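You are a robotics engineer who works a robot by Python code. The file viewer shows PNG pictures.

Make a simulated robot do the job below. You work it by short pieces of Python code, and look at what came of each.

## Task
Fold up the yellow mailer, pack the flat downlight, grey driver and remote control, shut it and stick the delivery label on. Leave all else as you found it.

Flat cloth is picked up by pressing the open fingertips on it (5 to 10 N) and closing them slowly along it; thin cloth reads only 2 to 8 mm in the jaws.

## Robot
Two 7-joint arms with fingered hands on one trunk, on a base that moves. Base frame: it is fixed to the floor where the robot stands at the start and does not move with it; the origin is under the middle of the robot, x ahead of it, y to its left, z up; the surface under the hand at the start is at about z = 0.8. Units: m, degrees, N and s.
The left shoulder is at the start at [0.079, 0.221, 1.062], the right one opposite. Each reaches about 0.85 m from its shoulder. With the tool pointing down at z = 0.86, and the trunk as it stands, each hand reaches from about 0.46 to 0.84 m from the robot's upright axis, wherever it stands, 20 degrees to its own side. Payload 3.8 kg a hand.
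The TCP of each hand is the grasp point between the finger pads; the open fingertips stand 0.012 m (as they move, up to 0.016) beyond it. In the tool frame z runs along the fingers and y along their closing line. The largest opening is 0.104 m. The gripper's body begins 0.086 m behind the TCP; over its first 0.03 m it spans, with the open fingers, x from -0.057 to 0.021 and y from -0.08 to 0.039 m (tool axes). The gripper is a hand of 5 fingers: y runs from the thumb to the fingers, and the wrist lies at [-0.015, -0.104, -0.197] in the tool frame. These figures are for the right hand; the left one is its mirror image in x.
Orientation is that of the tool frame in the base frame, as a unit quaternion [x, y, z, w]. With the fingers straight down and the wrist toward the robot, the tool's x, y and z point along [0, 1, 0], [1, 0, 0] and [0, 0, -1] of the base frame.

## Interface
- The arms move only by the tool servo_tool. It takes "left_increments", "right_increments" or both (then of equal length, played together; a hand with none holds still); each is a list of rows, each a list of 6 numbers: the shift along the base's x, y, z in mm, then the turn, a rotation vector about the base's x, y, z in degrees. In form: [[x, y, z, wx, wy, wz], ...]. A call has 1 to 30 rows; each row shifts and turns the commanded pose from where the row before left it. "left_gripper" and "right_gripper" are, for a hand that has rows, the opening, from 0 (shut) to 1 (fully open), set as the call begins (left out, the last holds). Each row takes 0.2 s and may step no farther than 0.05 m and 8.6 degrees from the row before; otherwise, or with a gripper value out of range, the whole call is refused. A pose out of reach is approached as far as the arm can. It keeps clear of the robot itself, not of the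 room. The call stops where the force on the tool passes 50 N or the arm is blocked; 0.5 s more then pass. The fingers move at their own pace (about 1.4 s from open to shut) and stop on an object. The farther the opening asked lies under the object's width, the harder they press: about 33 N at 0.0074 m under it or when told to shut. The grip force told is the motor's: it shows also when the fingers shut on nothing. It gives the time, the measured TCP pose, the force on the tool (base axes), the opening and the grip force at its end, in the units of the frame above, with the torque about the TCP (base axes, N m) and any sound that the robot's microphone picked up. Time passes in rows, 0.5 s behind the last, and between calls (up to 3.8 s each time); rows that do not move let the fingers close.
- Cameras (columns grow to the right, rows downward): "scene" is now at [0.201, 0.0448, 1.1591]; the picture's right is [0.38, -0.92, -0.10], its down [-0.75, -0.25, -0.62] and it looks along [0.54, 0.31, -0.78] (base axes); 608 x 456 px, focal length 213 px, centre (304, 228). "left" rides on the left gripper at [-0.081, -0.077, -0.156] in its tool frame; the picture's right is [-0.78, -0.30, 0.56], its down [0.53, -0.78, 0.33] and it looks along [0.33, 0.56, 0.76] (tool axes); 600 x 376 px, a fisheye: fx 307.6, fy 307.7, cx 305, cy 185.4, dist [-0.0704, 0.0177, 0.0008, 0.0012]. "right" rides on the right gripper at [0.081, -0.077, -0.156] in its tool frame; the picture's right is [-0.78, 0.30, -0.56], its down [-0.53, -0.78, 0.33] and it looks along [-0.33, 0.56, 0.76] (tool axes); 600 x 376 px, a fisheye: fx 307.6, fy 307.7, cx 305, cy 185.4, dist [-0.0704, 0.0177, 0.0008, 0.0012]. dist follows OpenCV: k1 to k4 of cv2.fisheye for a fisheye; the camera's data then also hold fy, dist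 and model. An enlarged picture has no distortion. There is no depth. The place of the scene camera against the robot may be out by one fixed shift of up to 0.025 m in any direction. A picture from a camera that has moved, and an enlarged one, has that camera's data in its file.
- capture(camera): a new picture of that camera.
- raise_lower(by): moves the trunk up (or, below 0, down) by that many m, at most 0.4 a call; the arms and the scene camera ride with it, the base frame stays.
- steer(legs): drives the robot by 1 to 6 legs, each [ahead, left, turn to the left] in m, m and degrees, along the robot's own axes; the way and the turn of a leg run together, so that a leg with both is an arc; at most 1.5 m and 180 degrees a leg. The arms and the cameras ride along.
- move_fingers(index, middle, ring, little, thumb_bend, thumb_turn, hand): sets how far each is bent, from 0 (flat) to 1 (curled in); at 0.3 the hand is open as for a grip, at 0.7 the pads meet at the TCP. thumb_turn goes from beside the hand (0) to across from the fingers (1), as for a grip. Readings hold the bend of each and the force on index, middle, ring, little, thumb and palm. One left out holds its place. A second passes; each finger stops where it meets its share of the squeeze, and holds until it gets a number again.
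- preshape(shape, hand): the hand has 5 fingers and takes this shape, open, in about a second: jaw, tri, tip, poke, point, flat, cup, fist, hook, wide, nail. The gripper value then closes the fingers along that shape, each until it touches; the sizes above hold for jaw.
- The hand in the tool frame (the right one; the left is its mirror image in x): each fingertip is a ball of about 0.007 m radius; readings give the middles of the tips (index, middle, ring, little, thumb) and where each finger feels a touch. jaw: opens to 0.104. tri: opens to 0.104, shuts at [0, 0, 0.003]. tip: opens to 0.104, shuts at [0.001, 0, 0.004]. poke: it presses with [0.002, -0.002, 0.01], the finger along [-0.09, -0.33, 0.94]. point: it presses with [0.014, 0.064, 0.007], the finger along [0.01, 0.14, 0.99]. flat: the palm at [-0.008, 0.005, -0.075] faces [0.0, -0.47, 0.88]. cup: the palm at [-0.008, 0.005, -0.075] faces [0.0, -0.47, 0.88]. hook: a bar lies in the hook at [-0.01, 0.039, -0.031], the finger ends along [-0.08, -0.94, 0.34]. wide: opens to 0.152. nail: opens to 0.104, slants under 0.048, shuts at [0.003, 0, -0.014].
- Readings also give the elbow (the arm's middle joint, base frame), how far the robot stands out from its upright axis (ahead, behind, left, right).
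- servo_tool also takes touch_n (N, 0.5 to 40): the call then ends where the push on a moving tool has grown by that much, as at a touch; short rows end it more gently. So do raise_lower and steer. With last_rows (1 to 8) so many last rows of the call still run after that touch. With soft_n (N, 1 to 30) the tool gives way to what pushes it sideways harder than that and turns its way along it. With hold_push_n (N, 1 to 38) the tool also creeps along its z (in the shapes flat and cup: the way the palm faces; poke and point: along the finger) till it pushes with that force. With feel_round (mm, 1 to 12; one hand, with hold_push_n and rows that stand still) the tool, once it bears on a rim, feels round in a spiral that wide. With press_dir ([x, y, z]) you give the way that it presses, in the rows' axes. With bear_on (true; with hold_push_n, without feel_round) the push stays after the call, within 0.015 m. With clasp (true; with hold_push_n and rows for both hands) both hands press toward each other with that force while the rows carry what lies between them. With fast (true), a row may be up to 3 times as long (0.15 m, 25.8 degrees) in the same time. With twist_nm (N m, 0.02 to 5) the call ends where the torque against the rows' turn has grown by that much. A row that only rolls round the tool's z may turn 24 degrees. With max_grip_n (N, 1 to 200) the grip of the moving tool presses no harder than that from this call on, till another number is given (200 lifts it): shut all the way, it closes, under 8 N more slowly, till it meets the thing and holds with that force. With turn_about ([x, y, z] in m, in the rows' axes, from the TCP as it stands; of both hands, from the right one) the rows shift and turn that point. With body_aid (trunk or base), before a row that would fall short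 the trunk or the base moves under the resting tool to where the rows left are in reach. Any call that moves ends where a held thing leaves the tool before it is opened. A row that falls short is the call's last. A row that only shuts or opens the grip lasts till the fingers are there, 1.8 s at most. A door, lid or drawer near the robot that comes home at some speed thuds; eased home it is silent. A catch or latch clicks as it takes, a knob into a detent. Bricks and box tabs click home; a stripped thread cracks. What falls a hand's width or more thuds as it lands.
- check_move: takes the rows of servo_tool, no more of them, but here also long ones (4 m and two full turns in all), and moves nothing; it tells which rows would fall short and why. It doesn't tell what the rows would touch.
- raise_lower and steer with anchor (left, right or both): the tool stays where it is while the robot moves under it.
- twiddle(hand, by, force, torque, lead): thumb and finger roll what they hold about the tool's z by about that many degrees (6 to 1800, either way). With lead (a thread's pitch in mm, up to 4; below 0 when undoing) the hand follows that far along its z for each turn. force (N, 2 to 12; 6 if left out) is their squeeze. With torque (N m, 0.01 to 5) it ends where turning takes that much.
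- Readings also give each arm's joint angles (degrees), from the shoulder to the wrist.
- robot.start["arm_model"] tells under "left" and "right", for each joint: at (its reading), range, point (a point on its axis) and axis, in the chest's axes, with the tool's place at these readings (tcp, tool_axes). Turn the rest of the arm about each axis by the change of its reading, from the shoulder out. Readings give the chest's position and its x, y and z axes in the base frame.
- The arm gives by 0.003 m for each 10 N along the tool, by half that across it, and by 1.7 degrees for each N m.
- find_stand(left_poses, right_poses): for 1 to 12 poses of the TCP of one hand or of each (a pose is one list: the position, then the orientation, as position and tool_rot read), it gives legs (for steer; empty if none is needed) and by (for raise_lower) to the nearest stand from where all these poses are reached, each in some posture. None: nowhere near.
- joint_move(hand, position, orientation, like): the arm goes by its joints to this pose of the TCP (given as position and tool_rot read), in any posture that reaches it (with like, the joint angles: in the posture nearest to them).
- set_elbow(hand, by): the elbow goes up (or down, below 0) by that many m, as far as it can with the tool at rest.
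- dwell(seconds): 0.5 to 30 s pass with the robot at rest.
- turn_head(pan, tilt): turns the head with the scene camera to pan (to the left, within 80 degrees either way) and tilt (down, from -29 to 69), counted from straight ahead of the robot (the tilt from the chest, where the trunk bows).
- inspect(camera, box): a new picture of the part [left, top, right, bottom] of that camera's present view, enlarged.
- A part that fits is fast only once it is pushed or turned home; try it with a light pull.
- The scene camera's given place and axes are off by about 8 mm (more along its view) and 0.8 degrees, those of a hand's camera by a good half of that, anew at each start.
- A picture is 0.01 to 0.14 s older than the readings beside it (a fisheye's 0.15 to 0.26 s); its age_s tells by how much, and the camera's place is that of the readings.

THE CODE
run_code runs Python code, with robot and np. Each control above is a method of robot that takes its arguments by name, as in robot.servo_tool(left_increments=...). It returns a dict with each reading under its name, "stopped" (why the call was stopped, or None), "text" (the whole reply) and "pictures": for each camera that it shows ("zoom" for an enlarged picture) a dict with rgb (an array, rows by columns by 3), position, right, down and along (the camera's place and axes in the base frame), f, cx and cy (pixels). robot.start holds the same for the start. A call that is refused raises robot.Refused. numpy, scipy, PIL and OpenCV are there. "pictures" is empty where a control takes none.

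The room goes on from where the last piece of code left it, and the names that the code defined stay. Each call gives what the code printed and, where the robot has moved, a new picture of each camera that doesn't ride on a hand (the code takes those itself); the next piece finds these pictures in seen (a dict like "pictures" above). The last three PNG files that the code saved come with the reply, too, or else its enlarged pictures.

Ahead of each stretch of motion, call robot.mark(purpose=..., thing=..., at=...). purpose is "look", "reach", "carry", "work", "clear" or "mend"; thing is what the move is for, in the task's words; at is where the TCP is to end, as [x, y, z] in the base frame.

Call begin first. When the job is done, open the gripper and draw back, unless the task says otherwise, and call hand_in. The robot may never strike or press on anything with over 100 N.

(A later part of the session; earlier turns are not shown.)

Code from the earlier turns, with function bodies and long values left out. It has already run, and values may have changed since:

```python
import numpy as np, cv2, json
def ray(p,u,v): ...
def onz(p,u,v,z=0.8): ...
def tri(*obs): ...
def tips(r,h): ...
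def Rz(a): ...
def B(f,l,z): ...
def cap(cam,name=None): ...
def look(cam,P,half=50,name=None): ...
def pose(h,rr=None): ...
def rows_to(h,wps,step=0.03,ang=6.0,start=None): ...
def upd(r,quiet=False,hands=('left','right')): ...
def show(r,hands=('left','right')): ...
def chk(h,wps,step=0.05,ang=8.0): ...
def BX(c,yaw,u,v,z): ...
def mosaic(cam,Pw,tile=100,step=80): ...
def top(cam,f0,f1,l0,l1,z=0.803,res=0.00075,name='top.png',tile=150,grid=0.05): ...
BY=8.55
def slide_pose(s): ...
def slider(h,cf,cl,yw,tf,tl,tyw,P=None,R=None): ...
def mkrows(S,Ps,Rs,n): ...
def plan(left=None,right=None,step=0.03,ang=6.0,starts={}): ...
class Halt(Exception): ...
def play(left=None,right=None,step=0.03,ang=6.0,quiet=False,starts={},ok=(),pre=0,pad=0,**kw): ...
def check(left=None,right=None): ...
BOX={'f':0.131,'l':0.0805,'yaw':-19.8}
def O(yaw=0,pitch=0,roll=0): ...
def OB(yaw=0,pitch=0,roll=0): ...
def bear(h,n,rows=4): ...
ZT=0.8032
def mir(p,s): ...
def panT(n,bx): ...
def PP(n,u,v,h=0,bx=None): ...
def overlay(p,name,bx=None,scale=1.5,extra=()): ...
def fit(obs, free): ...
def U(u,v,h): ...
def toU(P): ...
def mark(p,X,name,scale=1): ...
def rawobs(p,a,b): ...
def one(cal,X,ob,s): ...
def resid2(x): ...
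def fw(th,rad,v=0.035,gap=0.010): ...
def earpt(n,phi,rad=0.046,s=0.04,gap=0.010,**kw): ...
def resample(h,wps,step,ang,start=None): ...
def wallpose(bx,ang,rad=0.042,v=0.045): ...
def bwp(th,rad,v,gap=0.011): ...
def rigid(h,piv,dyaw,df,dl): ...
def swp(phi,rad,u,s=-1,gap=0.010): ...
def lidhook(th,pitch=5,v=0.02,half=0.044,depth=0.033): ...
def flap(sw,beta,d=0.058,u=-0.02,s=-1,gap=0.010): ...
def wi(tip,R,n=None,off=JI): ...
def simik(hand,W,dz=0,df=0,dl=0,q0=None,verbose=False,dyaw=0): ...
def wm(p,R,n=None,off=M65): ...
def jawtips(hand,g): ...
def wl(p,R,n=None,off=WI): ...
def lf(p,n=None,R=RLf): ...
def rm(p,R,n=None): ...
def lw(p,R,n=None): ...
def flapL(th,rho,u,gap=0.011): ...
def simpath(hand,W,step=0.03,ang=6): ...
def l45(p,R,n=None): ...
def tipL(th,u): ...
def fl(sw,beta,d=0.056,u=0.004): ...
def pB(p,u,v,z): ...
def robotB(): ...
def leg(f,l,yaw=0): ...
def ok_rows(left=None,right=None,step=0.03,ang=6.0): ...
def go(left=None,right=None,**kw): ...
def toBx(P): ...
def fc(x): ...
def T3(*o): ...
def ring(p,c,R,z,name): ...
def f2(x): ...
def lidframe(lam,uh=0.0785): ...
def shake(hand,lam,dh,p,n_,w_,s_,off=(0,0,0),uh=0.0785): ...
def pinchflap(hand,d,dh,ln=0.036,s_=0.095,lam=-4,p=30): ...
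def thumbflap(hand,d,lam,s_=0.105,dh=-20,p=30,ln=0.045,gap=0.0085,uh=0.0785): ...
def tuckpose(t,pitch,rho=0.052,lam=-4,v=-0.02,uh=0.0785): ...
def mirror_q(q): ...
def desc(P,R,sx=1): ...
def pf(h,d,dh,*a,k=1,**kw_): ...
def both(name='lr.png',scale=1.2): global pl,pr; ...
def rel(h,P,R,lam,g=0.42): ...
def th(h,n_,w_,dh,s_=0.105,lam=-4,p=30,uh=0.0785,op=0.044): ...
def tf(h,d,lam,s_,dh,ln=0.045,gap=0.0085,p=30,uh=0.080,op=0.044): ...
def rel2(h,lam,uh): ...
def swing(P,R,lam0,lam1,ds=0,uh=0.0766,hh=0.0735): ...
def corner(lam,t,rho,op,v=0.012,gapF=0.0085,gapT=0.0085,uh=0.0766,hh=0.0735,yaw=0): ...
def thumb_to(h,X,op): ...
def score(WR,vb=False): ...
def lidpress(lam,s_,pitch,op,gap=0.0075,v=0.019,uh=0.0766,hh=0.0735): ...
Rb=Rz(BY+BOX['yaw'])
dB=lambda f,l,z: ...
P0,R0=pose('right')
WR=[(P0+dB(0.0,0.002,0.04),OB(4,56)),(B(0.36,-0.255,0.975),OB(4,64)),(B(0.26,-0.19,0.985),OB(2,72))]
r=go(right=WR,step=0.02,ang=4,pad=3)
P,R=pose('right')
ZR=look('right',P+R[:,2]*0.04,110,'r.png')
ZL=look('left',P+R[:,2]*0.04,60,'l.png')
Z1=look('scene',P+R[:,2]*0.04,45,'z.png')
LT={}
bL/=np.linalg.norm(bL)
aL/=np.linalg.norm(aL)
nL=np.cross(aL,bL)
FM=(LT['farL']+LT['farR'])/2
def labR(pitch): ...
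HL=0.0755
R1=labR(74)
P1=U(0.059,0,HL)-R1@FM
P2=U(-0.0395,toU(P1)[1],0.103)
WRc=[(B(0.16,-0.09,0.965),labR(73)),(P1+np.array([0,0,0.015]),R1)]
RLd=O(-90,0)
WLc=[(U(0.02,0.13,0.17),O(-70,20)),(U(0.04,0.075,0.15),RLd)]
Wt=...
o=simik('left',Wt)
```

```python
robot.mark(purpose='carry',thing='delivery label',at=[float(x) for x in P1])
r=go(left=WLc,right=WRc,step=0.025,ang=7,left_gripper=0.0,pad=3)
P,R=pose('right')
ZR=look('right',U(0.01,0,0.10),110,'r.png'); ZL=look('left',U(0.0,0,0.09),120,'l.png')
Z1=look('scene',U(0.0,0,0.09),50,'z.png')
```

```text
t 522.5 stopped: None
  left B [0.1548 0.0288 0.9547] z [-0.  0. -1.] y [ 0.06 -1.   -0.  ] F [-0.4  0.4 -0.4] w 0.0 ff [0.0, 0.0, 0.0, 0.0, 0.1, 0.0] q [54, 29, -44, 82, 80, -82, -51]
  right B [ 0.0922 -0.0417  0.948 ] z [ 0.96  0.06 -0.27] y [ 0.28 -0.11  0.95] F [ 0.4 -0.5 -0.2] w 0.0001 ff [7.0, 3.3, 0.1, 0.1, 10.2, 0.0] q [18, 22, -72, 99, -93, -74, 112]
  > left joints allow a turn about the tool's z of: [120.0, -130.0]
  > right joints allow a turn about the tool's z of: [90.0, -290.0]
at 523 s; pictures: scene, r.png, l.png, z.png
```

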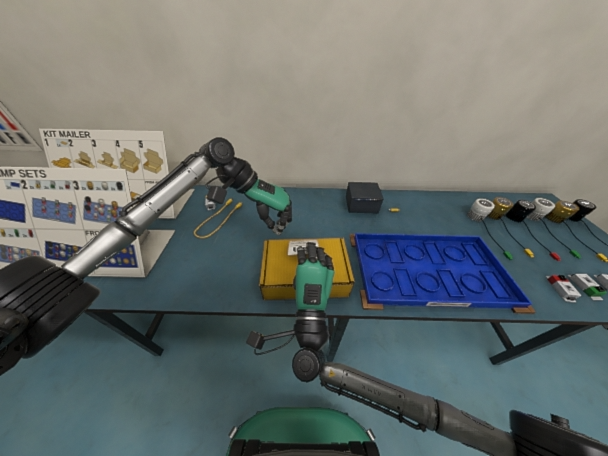

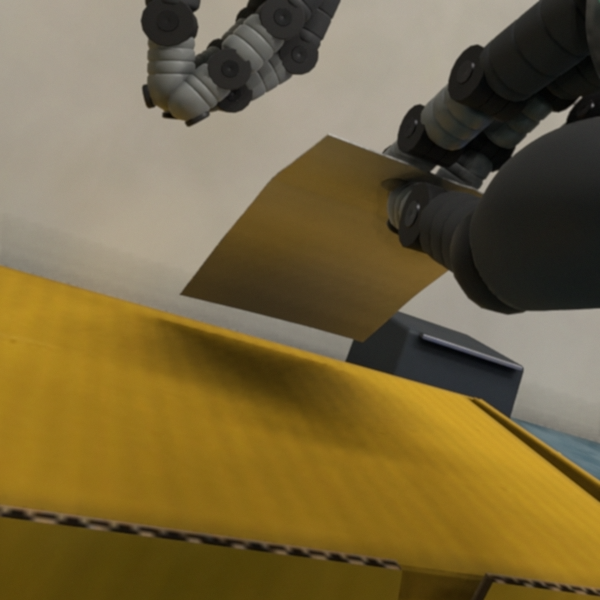

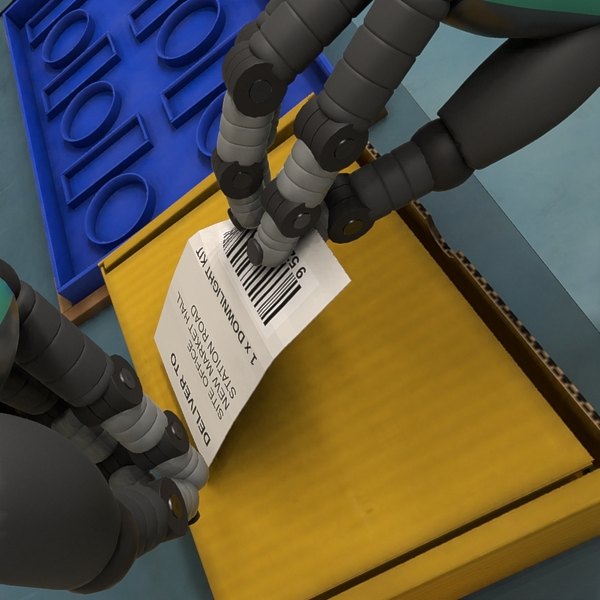

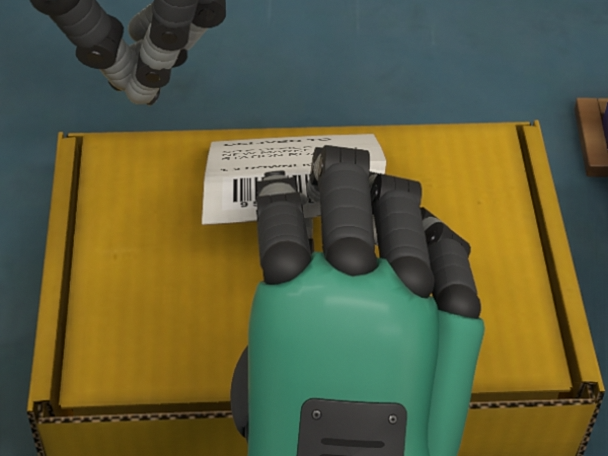

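```python
for nm,o in dict(farL=[(ZR,181,294),(ZL,209,468),(Z1,211,142)],farR=[(ZR,366,342),(ZL,155,336),(Z1,373,134)],kinkL=[(ZR,274,177),(ZL,272,359),(Z1,204,181)],nearL=[(ZR,328,135),(ZL,351,281),(Z1,202,224)],
                 lidBR=[(ZR,470,399),(ZL,104,273),(Z1,518,123)],lidFL=[(ZL,592,465),(Z1,59,406)]).items():
    X,e=tri(*o); X2,e2=tri(*o[:2]); print(nm,toU(X).round(4),e,'| 2 cams',toU(X2).round(4),e2,'tool',((X-P)@R).round(4))
for a,b in ((82,133),(518,123),(59,406),(577,391)): print(toU(onz(Z1,a,b,ZT+0.074)).round(4))
print(toU(P))
```

```text
farL [0.0524 0.0432 0.0873] [0.0011, 0.0016, 0.0024] | 2 cams [0.051  0.0431 0.0866] [0.0003, 0.0003] tool [ 0.0297 -0.0375  0.0932]
farR [ 0.0532 -0.0331  0.0893] [0.0016, 0.0016, 0.0024] | 2 cams [ 0.0521 -0.0334  0.0885] [0.0009, 0.0009] tool [-0.0457 -0.0258  0.0927]
kinkL [-0.006   0.0441  0.1342] [0.0007, 0.001, 0.0011] | 2 cams [-0.0051  0.0438  0.1345] [0.0004, 0.0004] tool [ 0.0349 -0.0087  0.0243]
nearL [-0.0404  0.0443  0.1482] [0.0003, 0.0003, 0.0001] | 2 cams [-0.0403  0.0443  0.1482] [0.0003, 0.0003] tool [ 0.036  -0.0048 -0.0127]
lidBR [ 0.0744 -0.1071  0.0742] [0.0016, 0.0009, 0.0008] | 2 cams [ 0.075  -0.1084  0.0736] [0.0011, 0.0011] tool [-0.1205 -0.0251  0.1165]
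lidFL [-0.0704  0.1054  0.0693] [0.0004, 0.0004] | 2 cams [-0.0704  0.1054  0.0693] [0.0004, 0.0004] tool [ 0.0861 -0.0958 -0.0195]
[0.0753 0.107  0.074 ]
[ 0.0749 -0.1065  0.074 ]
[-0.0734  0.105   0.074 ]
[-0.0741 -0.1067  0.074 ]
[-0.0279  0.0081  0.1448]
at 523 s; pictures: none, as the robot has not moved
```

```python
P,R=pose('right')
WR=[(U(-0.0225,0.003,0.133),R,3),(U(-0.032,0.003,0.118),R,2),(U(-0.039,0.003,0.100),R,3),(U(-0.039,0.003,0.0995),R,2)]
WL=[(U(0.041,0.04,0.145),RLd,3),(U(0.041,0.005,0.128),RLd,3),(U(0.041,0.0,0.098),RLd,4)]
robot.mark(purpose='carry',thing='delivery label',at=[float(x) for x in WR[-1][0]])
r=go(left=WL,right=WR,pad=2)
P,R=pose('right')
ZR=look('right',U(0.01,0,0.085),110,'r.png'); ZL=look('left',U(0.0,0,0.08),130,'l.png')
Z1=look('scene',U(0.0,0,0.08),50,'z.png')
print(toU(tips(r,'left')).round(4))
```

```text
t 525.0 stopped: None
  left B [ 0.1624 -0.0461  0.9004] z [-0.  0. -1.] y [ 0.06 -1.   -0.  ] F [-1.   0.7 -0.1] w 0.0 ff [0.0, 0.1, 0.1, 0.0, 0.0, 0.1] q [53, 18, -50, 73, 74, -75, -51]
  right B [ 0.0808 -0.0489  0.9048] z [ 0.96  0.06 -0.27] y [ 0.28 -0.11  0.95] F [-0.7  0.8 -0.4] w 0.0001 ff [7.2, 3.3, 0.1, 0.0, 10.2, 0.0] q [16, 21, -73, 91, -97, -77, 119]
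  > left joints allow a turn about the tool's z of: [50.0, -150.0]
  > right joints allow a turn about the tool's z of: [90.0, -290.0]
[[ 0.0356 -0.0038  0.0935]
 [ 0.0515 -0.0017  0.0937]
 [ 0.0694 -0.0041  0.0969]
 [ 0.0855 -0.0051  0.1095]
 [ 0.0421  0.0024  0.0959]]
at 525 s; pictures: scene, r.png, l.png, z.png
```

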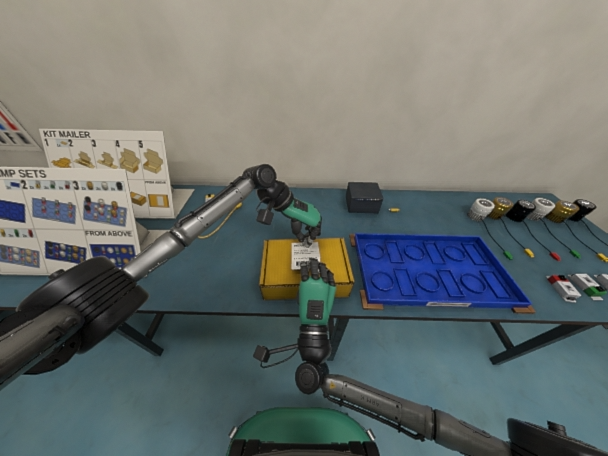

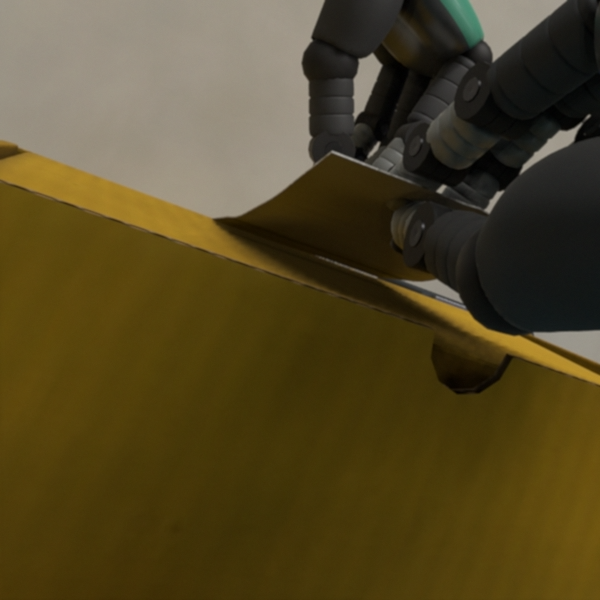

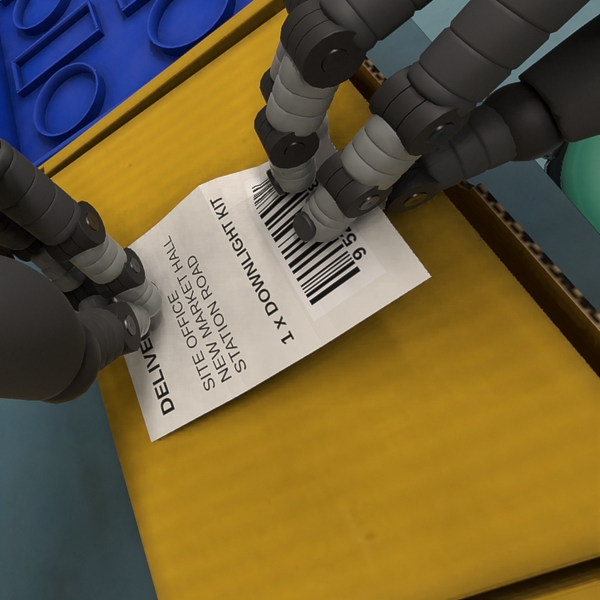

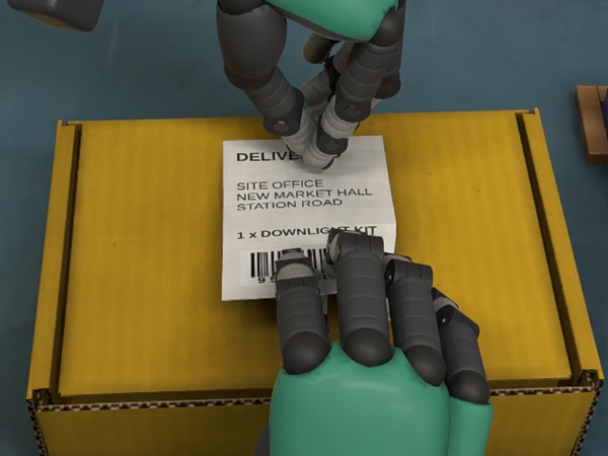

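```python
print([toU(onz(Z1,a,b,ZT+0.0755)).round(4) for a,b in ((223,141),(382,136))])
robot.mark(purpose='work',thing='delivery label (press on)',at=[float(x) for x in U(0.041,0,0.085)])
r=go(left=[(U(0.041,0.0,0.0885),RLd,2)])
r=upd(robot.servo_tool(left_increments=[[0]*6]*5,hold_push_n=9,press_dir=[0,0,-1],bear_on=True))
print(toU(tips(r,'left')).round(4),r['left_touch'])
ZR=look('right',U(0.01,0,0.085),110,'r.png'); ZL=look('left',U(0.0,0,0.08),130,'l.png')
```

```text
[array([0.0588, 0.0382, 0.0755]), array([ 0.0594, -0.0382,  0.0755])]
t 525.9 stopped: None
  left B [ 0.1605 -0.0436  0.8918] z [-0.  0. -1.] y [ 0.06 -1.   -0.  ] F [-0.5 -0.1  1. ] w 0.0 ff [0.0, 0.0, 0.1, 0.0, 0.0, 0.0] q [52, 18, -50, 72, 74, -74, -52]
  > left joints allow a turn about the tool's z of: [50.0, -160.0]
t 527.0 stopped: None
  left B [ 0.1609 -0.047   0.8896] z [ 0.01 -0.01 -1.  ] y [ 0.05 -1.    0.01] F [-0.1  0.3  8.9] w 0.0 ff [0.0, 0.1, 0.0, 0.1, 0.0, 0.0] q [52, 18, -50, 72, 74, -73, -53]
  right B [ 0.0806 -0.0489  0.9049] z [ 0.96  0.06 -0.27] y [ 0.28 -0.11  0.95] F [ 1.4 -0.3 -0.9] w 0.0001 ff [7.3, 2.5, 0.0, 0.0, 10.0, 0.0] q [16, 21, -73, 91, -97, -77, 119]
  > left joints allow a turn about the tool's z of: [50.0, -160.0]
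Traceback (most recent call last):
  File "code241", line 5, in <module>
    print(toU(tips(r,'left')).round(4),r['left_touch'])
                                       ~^^^^^^^^^^^^^^
KeyError: 'left_touch'
at 527 s; pictures: scene
```

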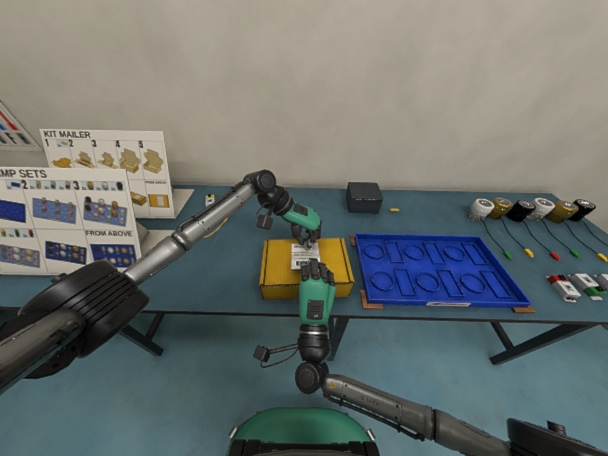

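```python
P,R=pose('right')
WR=[(P+Rb@np.array([0,0,0.002]),R,2),(P+Rb@np.array([-0.02,0,0.005]),R,2),(P+Rb@np.array([-0.045,-0.005,0.012]),R,2),(U(-0.10,-0.08,0.15),O(4,64)),(U(-0.09,-0.17,0.17),O(8,55))]
o=simik('right',simpath('right',WR)); print(o[-1].round(0))
robot.mark(purpose='clear',thing='delivery label',at=[float(x) for x in WR[-1][0]])
r=go(right=WR,right_gripper=0.14,pad=2); show(r)
ZR=look('right',U(0.0,0,0.08),80,'r.png'); ZL=look('left',U(0.0,0,0.08),140,'l.png')
Z1=look('scene',U(0.0,0,0.08),50,'z.png')
```

```text
[ 13.  75. -65. 137. -69. -60. 116.   0.   0.]
t 531.0 stopped: None
  right B [ 0.0399 -0.221   0.9724] z [ 0.8   0.15 -0.57] y [0.56 0.11 0.82] F [-0.6  0.2  0.1] w 0.0161 ff [0.0, 0.1, 0.0, 0.1, 0.7, 0.0] q [11, 75, -63, 137, -69, -60, 116]
  > right joints allow a turn about the tool's z of: [160.0, -70.0]
t 531.0 stopped: None
  left B [ 0.1595 -0.0477  0.8891] z [ 0.01 -0.01 -1.  ] y [ 0.05 -1.    0.01] F [-1.5  0.3  8.5] w 0.0 ff [0.0, 0.1, 0.1, 0.0, 0.1, 0.0] q [52, 18, -49, 72, 74, -74, -53]
  right B [ 0.0399 -0.221   0.9724] z [ 0.8   0.15 -0.57] y [0.56 0.11 0.82] F [-0.6  0.2  0.1] w 0.0161 ff [0.0, 0.1, 0.0, 0.1, 0.7, 0.0] q [11, 75, -63, 137, -69, -60, 116]
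  > right joints allow a turn about the tool's z of: [160.0, -70.0]
at 532 s; pictures: scene, r.png, l.png, z.png
```

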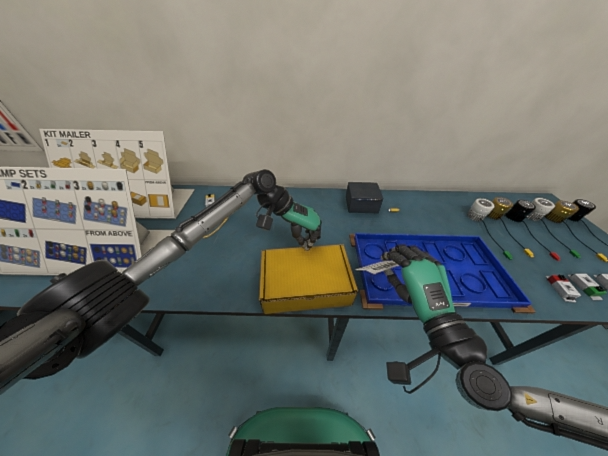

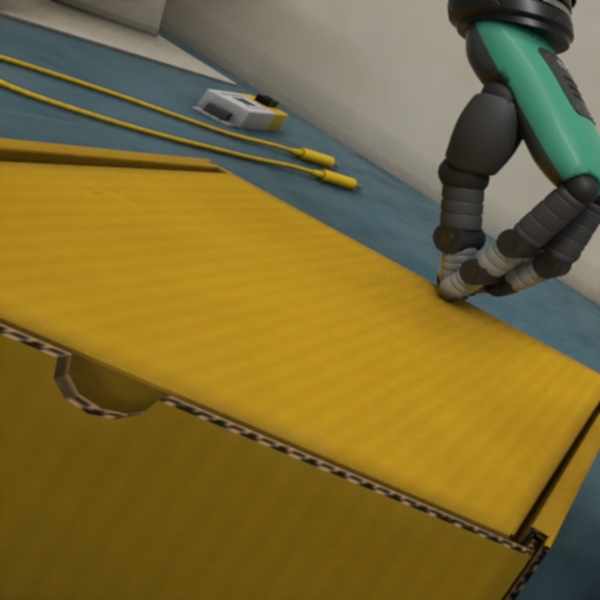

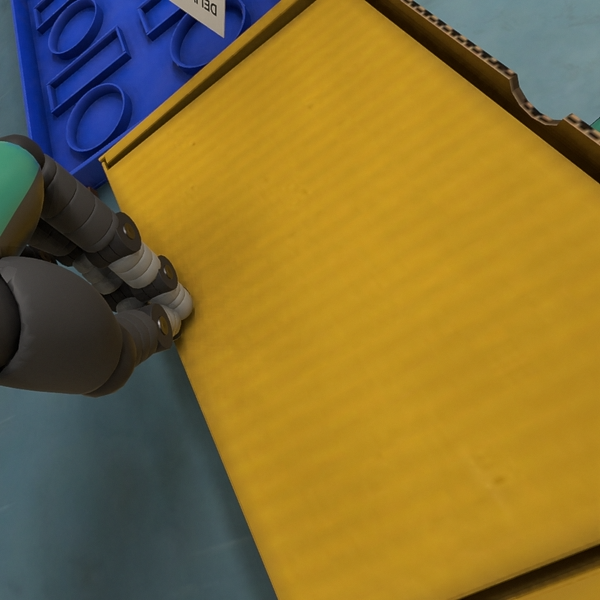

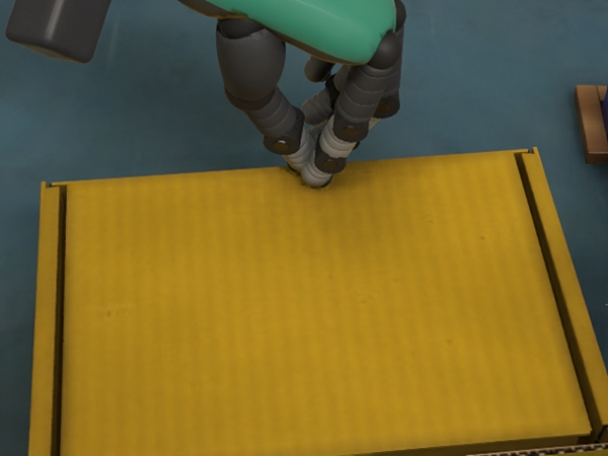

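```python
P,R=pose('right')
print('\n'.join(l for l in r['text'].split('\n') if l.startswith('right') or 'press' in l))
ZR=look('right',P+R[:,2]*0.03+R[:,0]*0.02,130,'r.png'); ZL=look('left',P+R[:,2]*0.03+R[:,0]*0.02,70,'l.png')
Z1=look('scene',P+R[:,2]*0.0+R[:,0]*0.02,50,'z.png')
```

```text
left_still pressing with: 9
right_position: [0.3389, -0.2132, 0.9724]
right_tool_rot: [0.511, 0.725, 0.376, 0.267]
right_force: [-0.6, 0.1, 0.1]
right_mean force: [-0.08, -0.13, -0.19]
right_ft_torque: [-0.02, 0.0, 0.01]
right_width: 0.0161
right_finger_force: 0.0
right_shape: jaw
right_bend: [0.65, 0.64, 0.64, 0.64, 0.63, 1.0]
right_finger forces: [0.0, 0.1, 0.0, 0.1, 0.7, 0.0]
right_fingertips: [[0.0058, 0.0141, 0.004], [-0.0107, 0.0132, 0.0043], [-0.0286, 0.0159, 0.0], [-0.0434, 0.0167, -0.0122], [0.0, -0.016, 0.003]]
right_touch: [-, -, -, -, [0.0005, -0.0089, 0.003]]
right_joint angles: [10.9, 75.1, -63.2, 136.7, -69.1, -59.7, 115.6]
right_elbow: [0.0484, -0.5856, 1.1395]
right joints allow a turn about the tool's z of: [160.0, -70.0]
at 532 s; pictures: r.png, l.png, z.png
```

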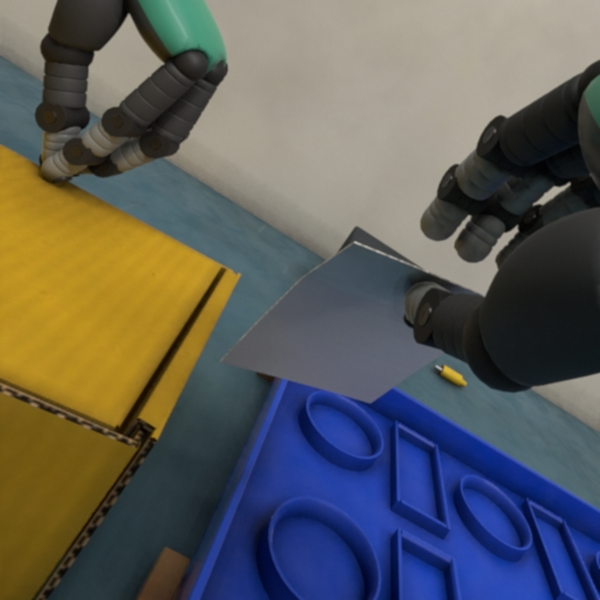

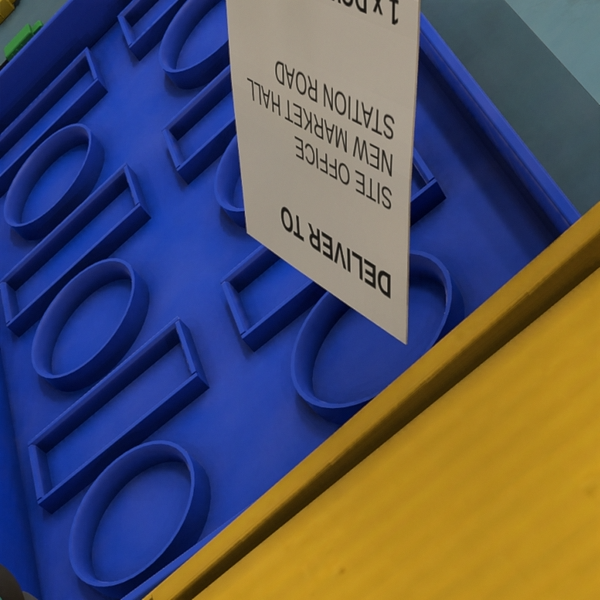

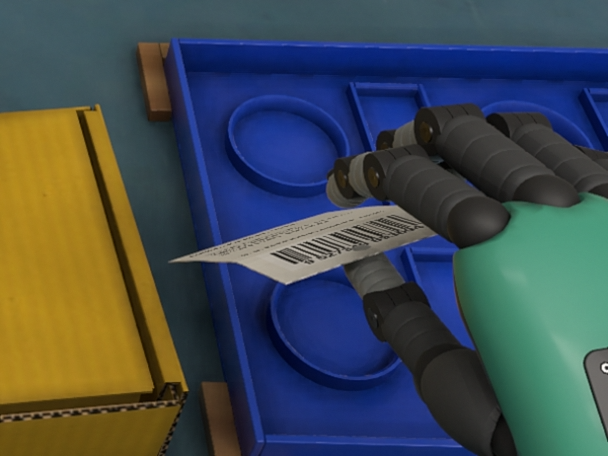

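```python
LT2={}
for nm,o in dict(farL=[(ZR,221,360),(ZL,407,345),(Z1,169,262)],farR=[(ZR,370,403),(ZL,248,232)],kinkL=[(ZR,302,278),(Z1,241,262)],nearL=[(ZR,354,242),(Z1,285,283)]).items():
    X,e=tri(*o); LT2[nm]=(X-P)@R; print(nm,toBx(X).round(4),e,'tool',LT2[nm].round(4))
Z2=look('scene',U(-0.03,0,0.05),62,'z.png')
ZR2=look('right',U(-0.03,-0.05,0.05),120,'r.png')
```

```text
farL [ 0.089  -0.1774  0.8754] [0.0007, 0.0011, 0.0003] tool [ 0.0337 -0.0469  0.1019]
farR [ 0.1116 -0.2508  0.8812] [0.0009, 0.0009] tool [-0.0426 -0.0377  0.1053]
kinkL [ 0.0452 -0.1854  0.9405] [0.0006, 0.0006] tool [ 0.034  -0.0191  0.028 ]
nearL [ 0.0191 -0.1906  0.9671] [0.0002, 0.0002] tool [ 0.0339 -0.0127 -0.009 ]
at 532 s; pictures: z.png, r.png
```

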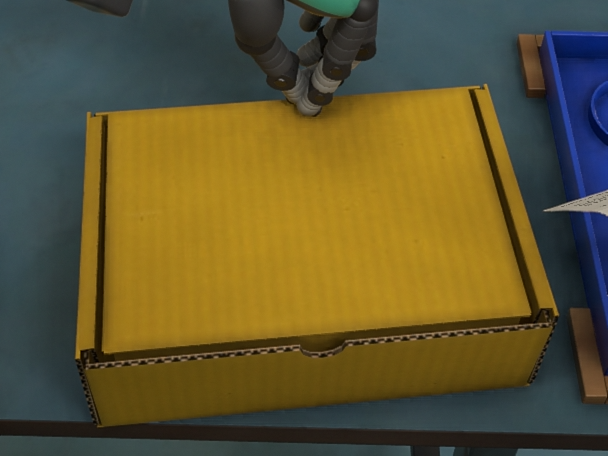

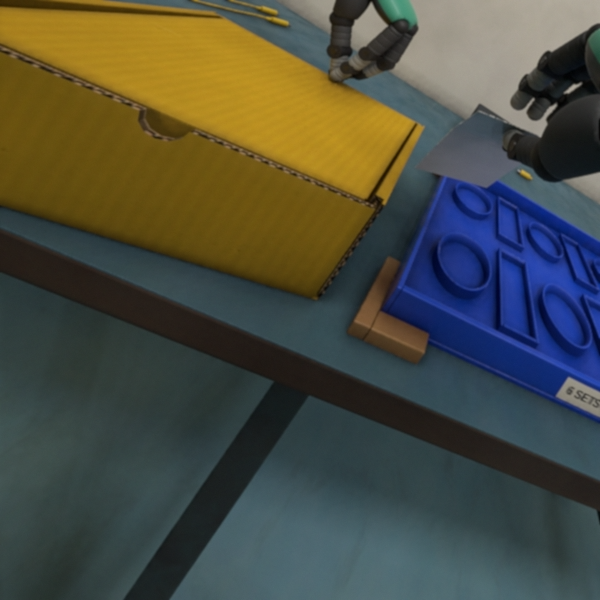

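```python
obs=[(Z2,'fw',-0.149,0.113,83,366),(Z2,'fw',-0.149,-0.113,553,324),(Z2,'lid',0.2927,0.104,103,353),(Z2,'lid',0.2927,-0.104,529,316),(Z2,'lid',0.148,0.104,107,117),(Z2,'lid',0.148,-0.104,470,91),(Z2,'fw',-0.0745,0.113,99,426),(Z2,'fw',-0.0745,-0.113,530,385),
     (ZR2,'fw',-0.149,-0.113,378,205),(ZR2,'fw',-0.0745,-0.113,316,297),(ZR2,'lid',0.148,-0.104,414,125),(ZR2,'lid',0.2927,-0.104,366,200),(ZR2,'lid',0.148,0.104,222,16)]
BOX.update(f=0.09,yaw=6); fit(obs,['f','l','yaw','fw','lid']); Rb=Rz(BY+BOX['yaw'])
print([toBx(U(u,v,0)).round(3) for u,v in ((-0.076,0.117),(-0.076,-0.117))], toU(tips(r,'left')).round(4))
overlay(Z2,'z.png')
bL=LT2['farL']-LT2['farR']; bL/=np.linalg.norm(bL)
aL=np.array([0,0,1.]); aL-=bL*(aL@bL); aL/=np.linalg.norm(aL); nL=np.cross(aL,bL); print(bL,aL,nL)
KM=LT2['kinkL']-bL*0.0385; NM=LT2['nearL']-bL*0.0385; FM=(LT2['farL']+LT2['farR'])/2
print('kink',KM,'near',NM,'far',FM,'first seg angle',np.degrees(np.arctan2(-(KM-NM)@nL,(KM-NM)@aL)))
```

```text
{'f': 0.0862, 'l': -0.0505, 'yaw': 6.6, 'fw': 88.1, 'lid': 90.3} res mm [1.5 0.7 1.8 0.6 2.8 2.  3.2 2.4 1.5 2.2 3.5 2.1 4.3]
[array([-0.003,  0.057,  0.803]), array([ 0.024, -0.175,  0.803])] [[ 0.0668 -0.0083  0.0811]
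 [ 0.0825 -0.0081  0.0825]
 [ 0.1001 -0.0117  0.0859]
 [ 0.116  -0.0138  0.0986]
 [ 0.0738 -0.0038  0.0846]]
[ 0.9918 -0.12   -0.0441] [ 0.0437 -0.0053  0.999 ] [ 0.1201  0.9928 -0.    ]
kink [-0.0042 -0.0145  0.0297] near [-0.0043 -0.0081 -0.0073] far [-0.0045 -0.0423  0.1036] first seg angle 9.732580797244738
at 532 s; pictures: z.png
```

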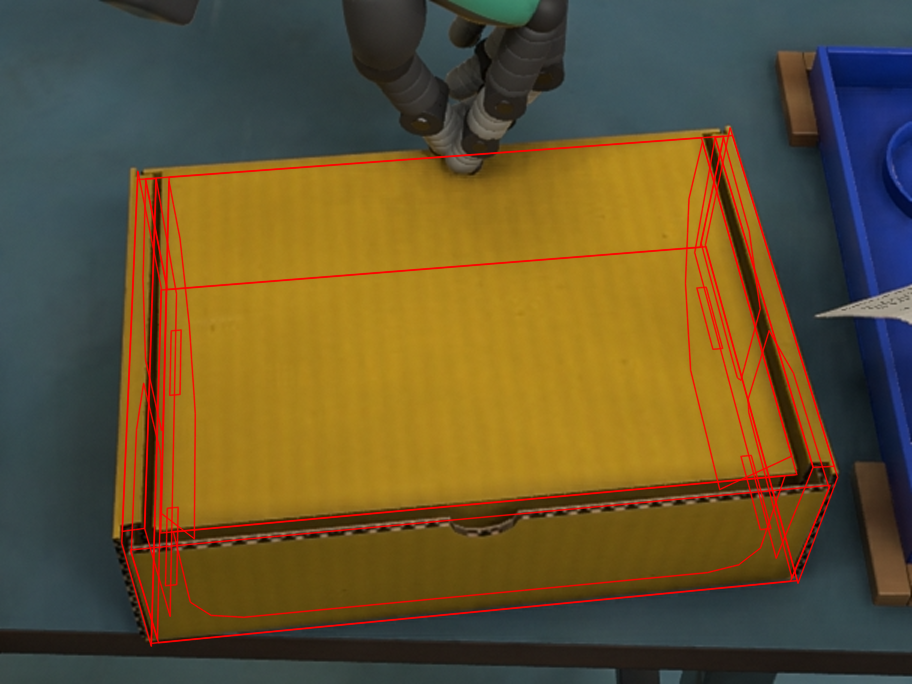

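```python
RLd=O(-90,0)
FM2=np.array([-0.005,-0.043,0.098]); HL=0.0745
R1=labR(76); P1=U(0.059,0,HL)-R1@FM2; print(toU(P1))
PL,RL=pose('left')
WL=[(PL+np.array([0,0,0.015]),RL,2),(U(0.05,0.035,0.135),RLd,3),(U(0.04,0.075,0.15),RLd,3),(U(0.04,0.075,0.151),RLd,6)]
WR=[(U(-0.055,-0.15,0.185),labR(70),5),(U(-0.03,-0.06,0.17),R1,5),(P1+np.array([0,0,0.014]),R1,4)]
print(simik('right',simpath('right',WR))[-1].round(0))
robot.mark(purpose='mend',thing='delivery label (lay it on the lid again)',at=[float(x) for x in P1])
r=go(left=WL,right=WR,pad=3)
P,R=pose('right')
ZR=look('right',U(0.01,0,0.10),110,'r.png'); ZL=look('left',U(0.0,0,0.09),120,'l.png')
Z1=look('scene',U(0.0,0,0.09),50,'z.png')
```

```text
[-0.0255  0.0041  0.1402]
[ 15.  25. -73. 103. -97. -76. 110.   0.   0.]
t 535.7 stopped: None
  left B [0.1176 0.0306 0.9487] z [-0.01  0.01 -1.  ] y [ 0.12 -0.99 -0.01] F [-0.5  0.5 -0.1] w 0.0 ff [0.1, 0.0, 0.0, 0.0, 0.0, 0.1] q [47, 34, -42, 94, 78, -80, -42]
  right B [ 0.0603 -0.0509  0.9575] z [ 0.97  0.07 -0.25] y [ 0.25 -0.09  0.96] F [-0.2  0.6  0.7] w 0.0161 ff [0.0, 0.0, 0.1, 0.0, 0.7, 0.0] q [15, 26, -74, 104, -96, -76, 110]
  > left joints allow a turn about the tool's z of: [140.0, -120.0]
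  > right joints allow a turn about the tool's z of: [100.0, -280.0]
at 536 s; pictures: scene, r.png, l.png, z.png
```

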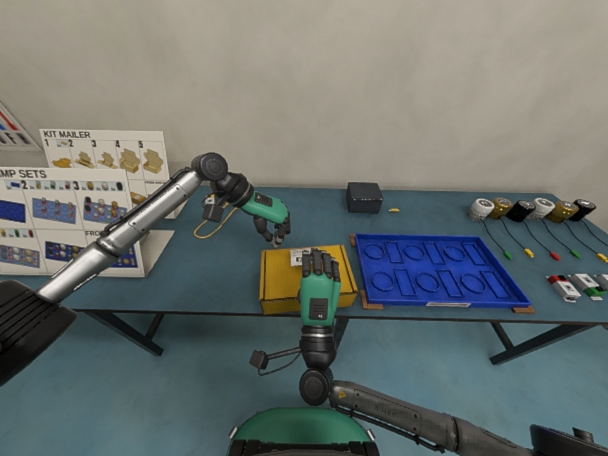

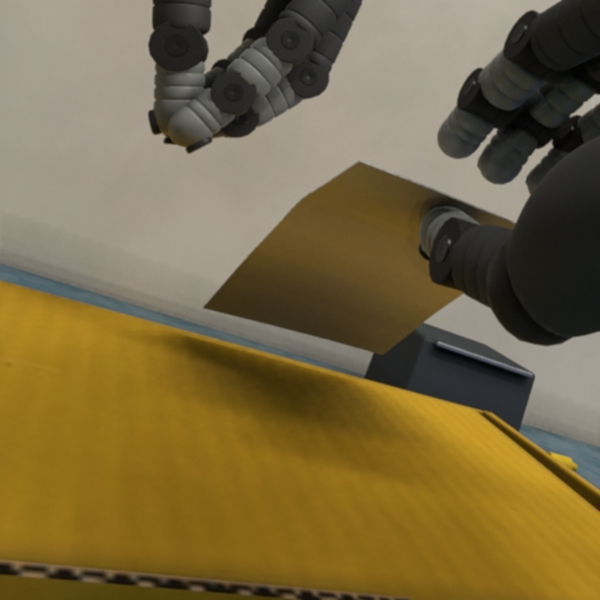

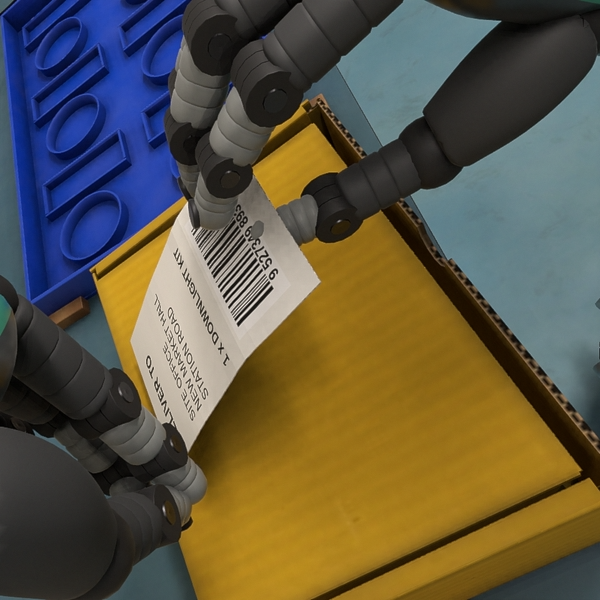

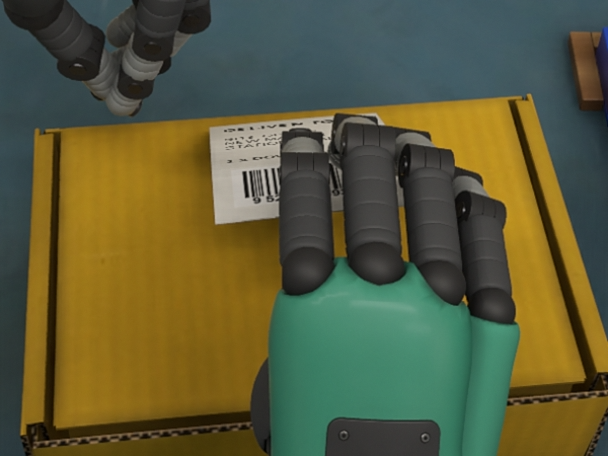

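```python
T_={}
for nm,o in dict(farL=[(ZR,203,307),(Z1,209,127)],farR=[(ZR,383,354),(ZL,131,343),(Z1,377,113)],kinkL=[(ZR,300,201),(ZL,245,359),(Z1,212,177)],nearL=[(ZR,359,161),(ZL,321,282),(Z1,215,224)]).items():
    X,e=tri(*o); T_[nm]=(X-P)@R; print(nm,toU(X).round(4),e,'tool',T_[nm].round(4))
for a,b in ((60,129),(509,98),(54,426),(585,381)): print(toU(onz(Z1,a,b,ZT+0.0735)).round(4))
print(toU(P), toU(tips(r,'right')).round(4))
```

```text
farL [0.0601 0.0372 0.0886] [0.0009, 0.0009] tool [ 0.034  -0.0469  0.0977]
farR [ 0.0617 -0.0394  0.0891] [0.0023, 0.002, 0.0008] tool [-0.0418 -0.037   0.1027]
kinkL [0.0005 0.0383 0.1339] [0.0011, 0.0019, 0.0022] tool [ 0.0353 -0.0175  0.0288]
nearL [-0.0339  0.0388  0.1486] [0.0011, 0.0012, 0.0009] tool [ 0.0348 -0.0116 -0.0081]
[0.0782 0.107  0.0735]
[ 0.077  -0.106   0.0735]
[-0.0697  0.1059  0.0735]
[-0.0712 -0.1034  0.0735]
[-0.0258  0.0025  0.1543] [[-0.0182  0.0064  0.1675]
 [-0.0193 -0.0098  0.1649]
 [-0.0241 -0.0277  0.1667]
 [-0.0368 -0.0419  0.169 ]
 [-0.0268  0.0042  0.1381]]
at 536 s; pictures: none, as the robot has not moved
```

```python
KM=T_['kinkL']-bL*0.0385
def lay(a,pitch,lift=0):
    R_=labR(pitch); a=np.radians(a); return U(0.060-0.075*np.cos(a),0.0,HL+0.075*np.sin(a)+lift)-R_@KM,R_
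WR=[lay(37,76)+(3,),lay(25,73)+(2,),lay(13,70)+(2,),lay(1.0,67)+(3,),lay(1.0,67)+(2,)]
P_,R_=WR[-1][:2]; print(toU(P_),toU(P_+np.array(r['right_fingertips'])@R_.T).round(4))
WL=[(U(0.035,0.05,0.15),RLd,3),(U(0.028,0.01,0.135),RLd,3),(U(0.015,0.002,0.112),RLd,3),(U(0.006,0.002,0.094),RLd,3)]
robot.mark(purpose='mend',thing='delivery label (lay it on the lid again)',at=[float(x) for x in P_])
r=go(left=WL,right=WR,pad=2)
P,R=pose('right')
ZR=look('right',U(0.0,0,0.085),110,'r.png'); ZL=look('left',U(0.0,0,0.08),140,'l.png')
Z1=look('scene',U(0.0,0,0.08),50,'z.png')
print(toU(tips(r,'left')).round(4),toU(tips(r,'right')).round(4))
```

```text
[-0.0379  0.0026  0.0998] [[-0.0283  0.0065  0.1117]
 [-0.0298 -0.0098  0.1092]
 [-0.0343 -0.0277  0.1117]
 [-0.0465 -0.0419  0.1158]
 [-0.0412  0.0044  0.084 ]]
t 538.6 stopped: None
  left B [ 0.093  -0.0478  0.897 ] z [ 0. -0. -1.] y [ 0.11 -0.99  0.  ] F [-0.1 -0.3  0.1] w 0.0 ff [0.0, 0.0, 0.0, 0.1, 0.0, 0.1] q [44, 26, -49, 94, 69, -72, -38]
  right B [ 0.0489 -0.051   0.9032] z [ 0.92  0.07 -0.39] y [ 0.4  -0.08  0.91] F [-0.4 -0.7 -0.2] w 0.0143 ff [0.0, 0.1, 0.0, 0.0, 0.7, 0.1] q [12, 25, -73, 102, -91, -75, 110]
  > left joints allow a turn about the tool's z of: [140.0, -130.0]
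  > right joints allow a turn about the tool's z of: [80.0, -290.0]
[[ 0.0009 -0.0015  0.0898]
 [ 0.0166  0.0001  0.0903]
 [ 0.0343 -0.0023  0.0937]
 [ 0.0504 -0.0033  0.1063]
 [ 0.0076  0.0038  0.0925]] [[-0.0275  0.0076  0.1119]
 [-0.029  -0.0087  0.1093]
 [-0.0335 -0.0266  0.1116]
 [-0.0457 -0.0409  0.1156]
 [-0.0399  0.0057  0.085 ]]
at 539 s; pictures: scene, r.png, l.png, z.png
```

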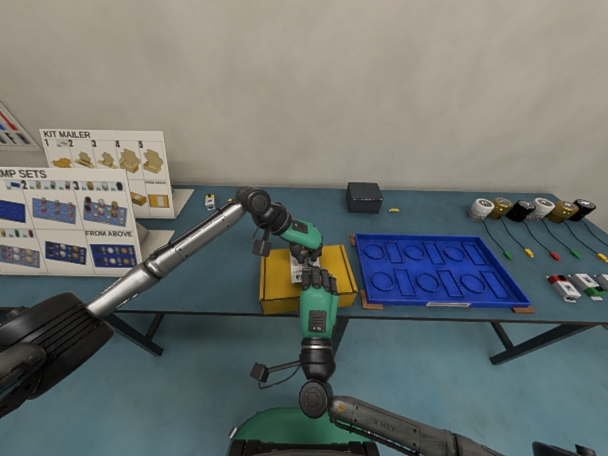

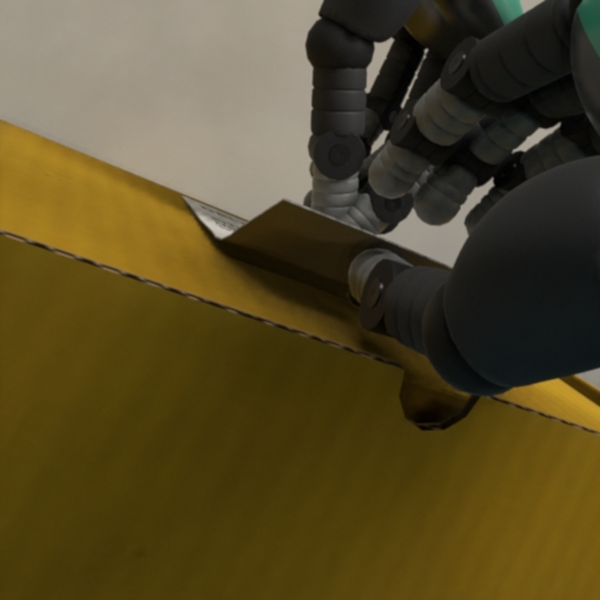

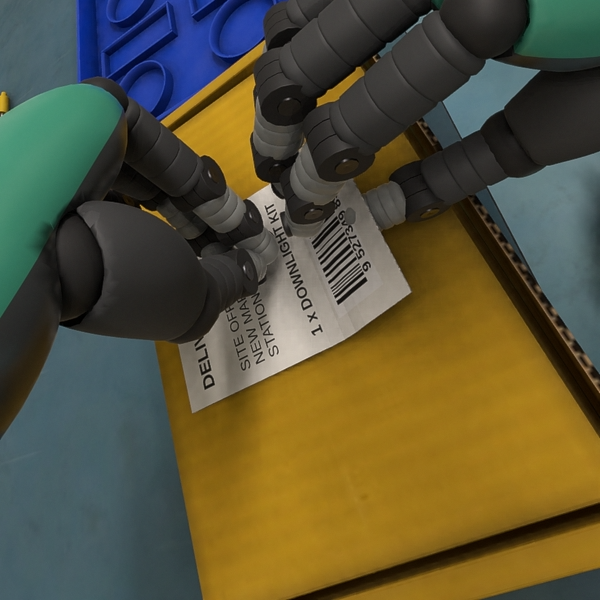

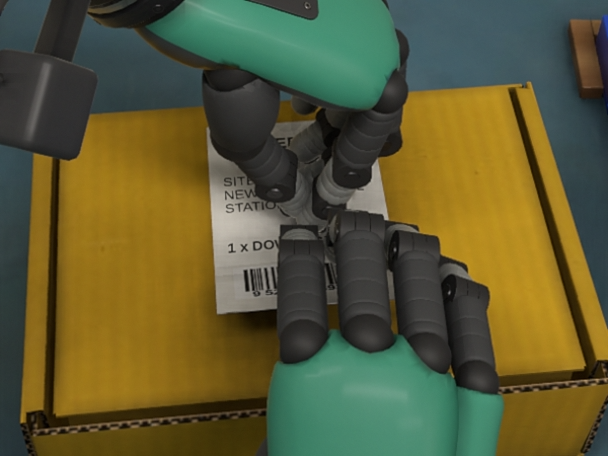

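```python
def rowsU(pts,step=0.006):
    out=[]
    for a,b in zip(pts[:-1],pts[1:]):
        d=Rb@np.r_[np.array(b)-np.array(a),0]; n=int(np.ceil(np.linalg.norm(d)/step)); out+=[[float(x) for x in np.r_[d/n*1000,0,0,0]]]*n
    return out
u0=toU(pose('left')[0])[:2]
robot.mark(purpose='work',thing='delivery label (rub it on)',at=[float(x) for x in U(0.044,0.002,0.085)])
rows=[[0.]*6]*6+rowsU([u0,(0.044,0.002)],0.005)+[[0.]*6]*2
r=upd(robot.servo_tool(left_increments=rows,hold_push_n=11,press_dir=[0,0,-1],bear_on=True))
print(toU(tips(r,'left')).round(4),toU(tips(r,'right')).round(4))
ZR=look('right',U(0.0,0,0.085),110,'r.png'); ZL=look('left',U(0.0,0,0.08),140,'l.png')
Z1=look('scene',U(0.0,0,0.08),50); overlay(Z1,'z.png',scale=1.2)
```

```text
t 542.0 stopped: None
  left B [ 0.1278 -0.0449  0.8883] z [ 0.   -0.01 -1.  ] y [ 0.11 -0.99  0.01] F [-3.7 -1.1  9. ] w 0.0 ff [0.0, 0.0, 0.1, 0.1, 0.0, 0.0] q [47, 22, -49, 84, 71, -72, -44]
  right B [ 0.0483 -0.0508  0.9041] z [ 0.92  0.06 -0.39] y [ 0.4  -0.08  0.91] F [ 0.3  0.1 -0.5] w 0.0154 ff [0.1, 0.1, 0.1, 0.0, 0.0, 0.0] q [12, 25, -73, 102, -91, -75, 110]
  > left joints allow a turn about the tool's z of: [80.0, -150.0]
[[ 0.0351 -0.0018  0.0803]
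 [ 0.0515 -0.0011  0.0816]
 [ 0.0692 -0.0036  0.085 ]
 [ 0.0853 -0.0045  0.0976]
 [ 0.0426  0.0022  0.0841]] [[-0.0281  0.0079  0.1128]
 [-0.0297 -0.0084  0.1102]
 [-0.0342 -0.0263  0.1125]
 [-0.0464 -0.0405  0.1165]
 [-0.0405  0.006   0.0859]]
at 542 s; pictures: scene, r.png, l.png, z.png
```

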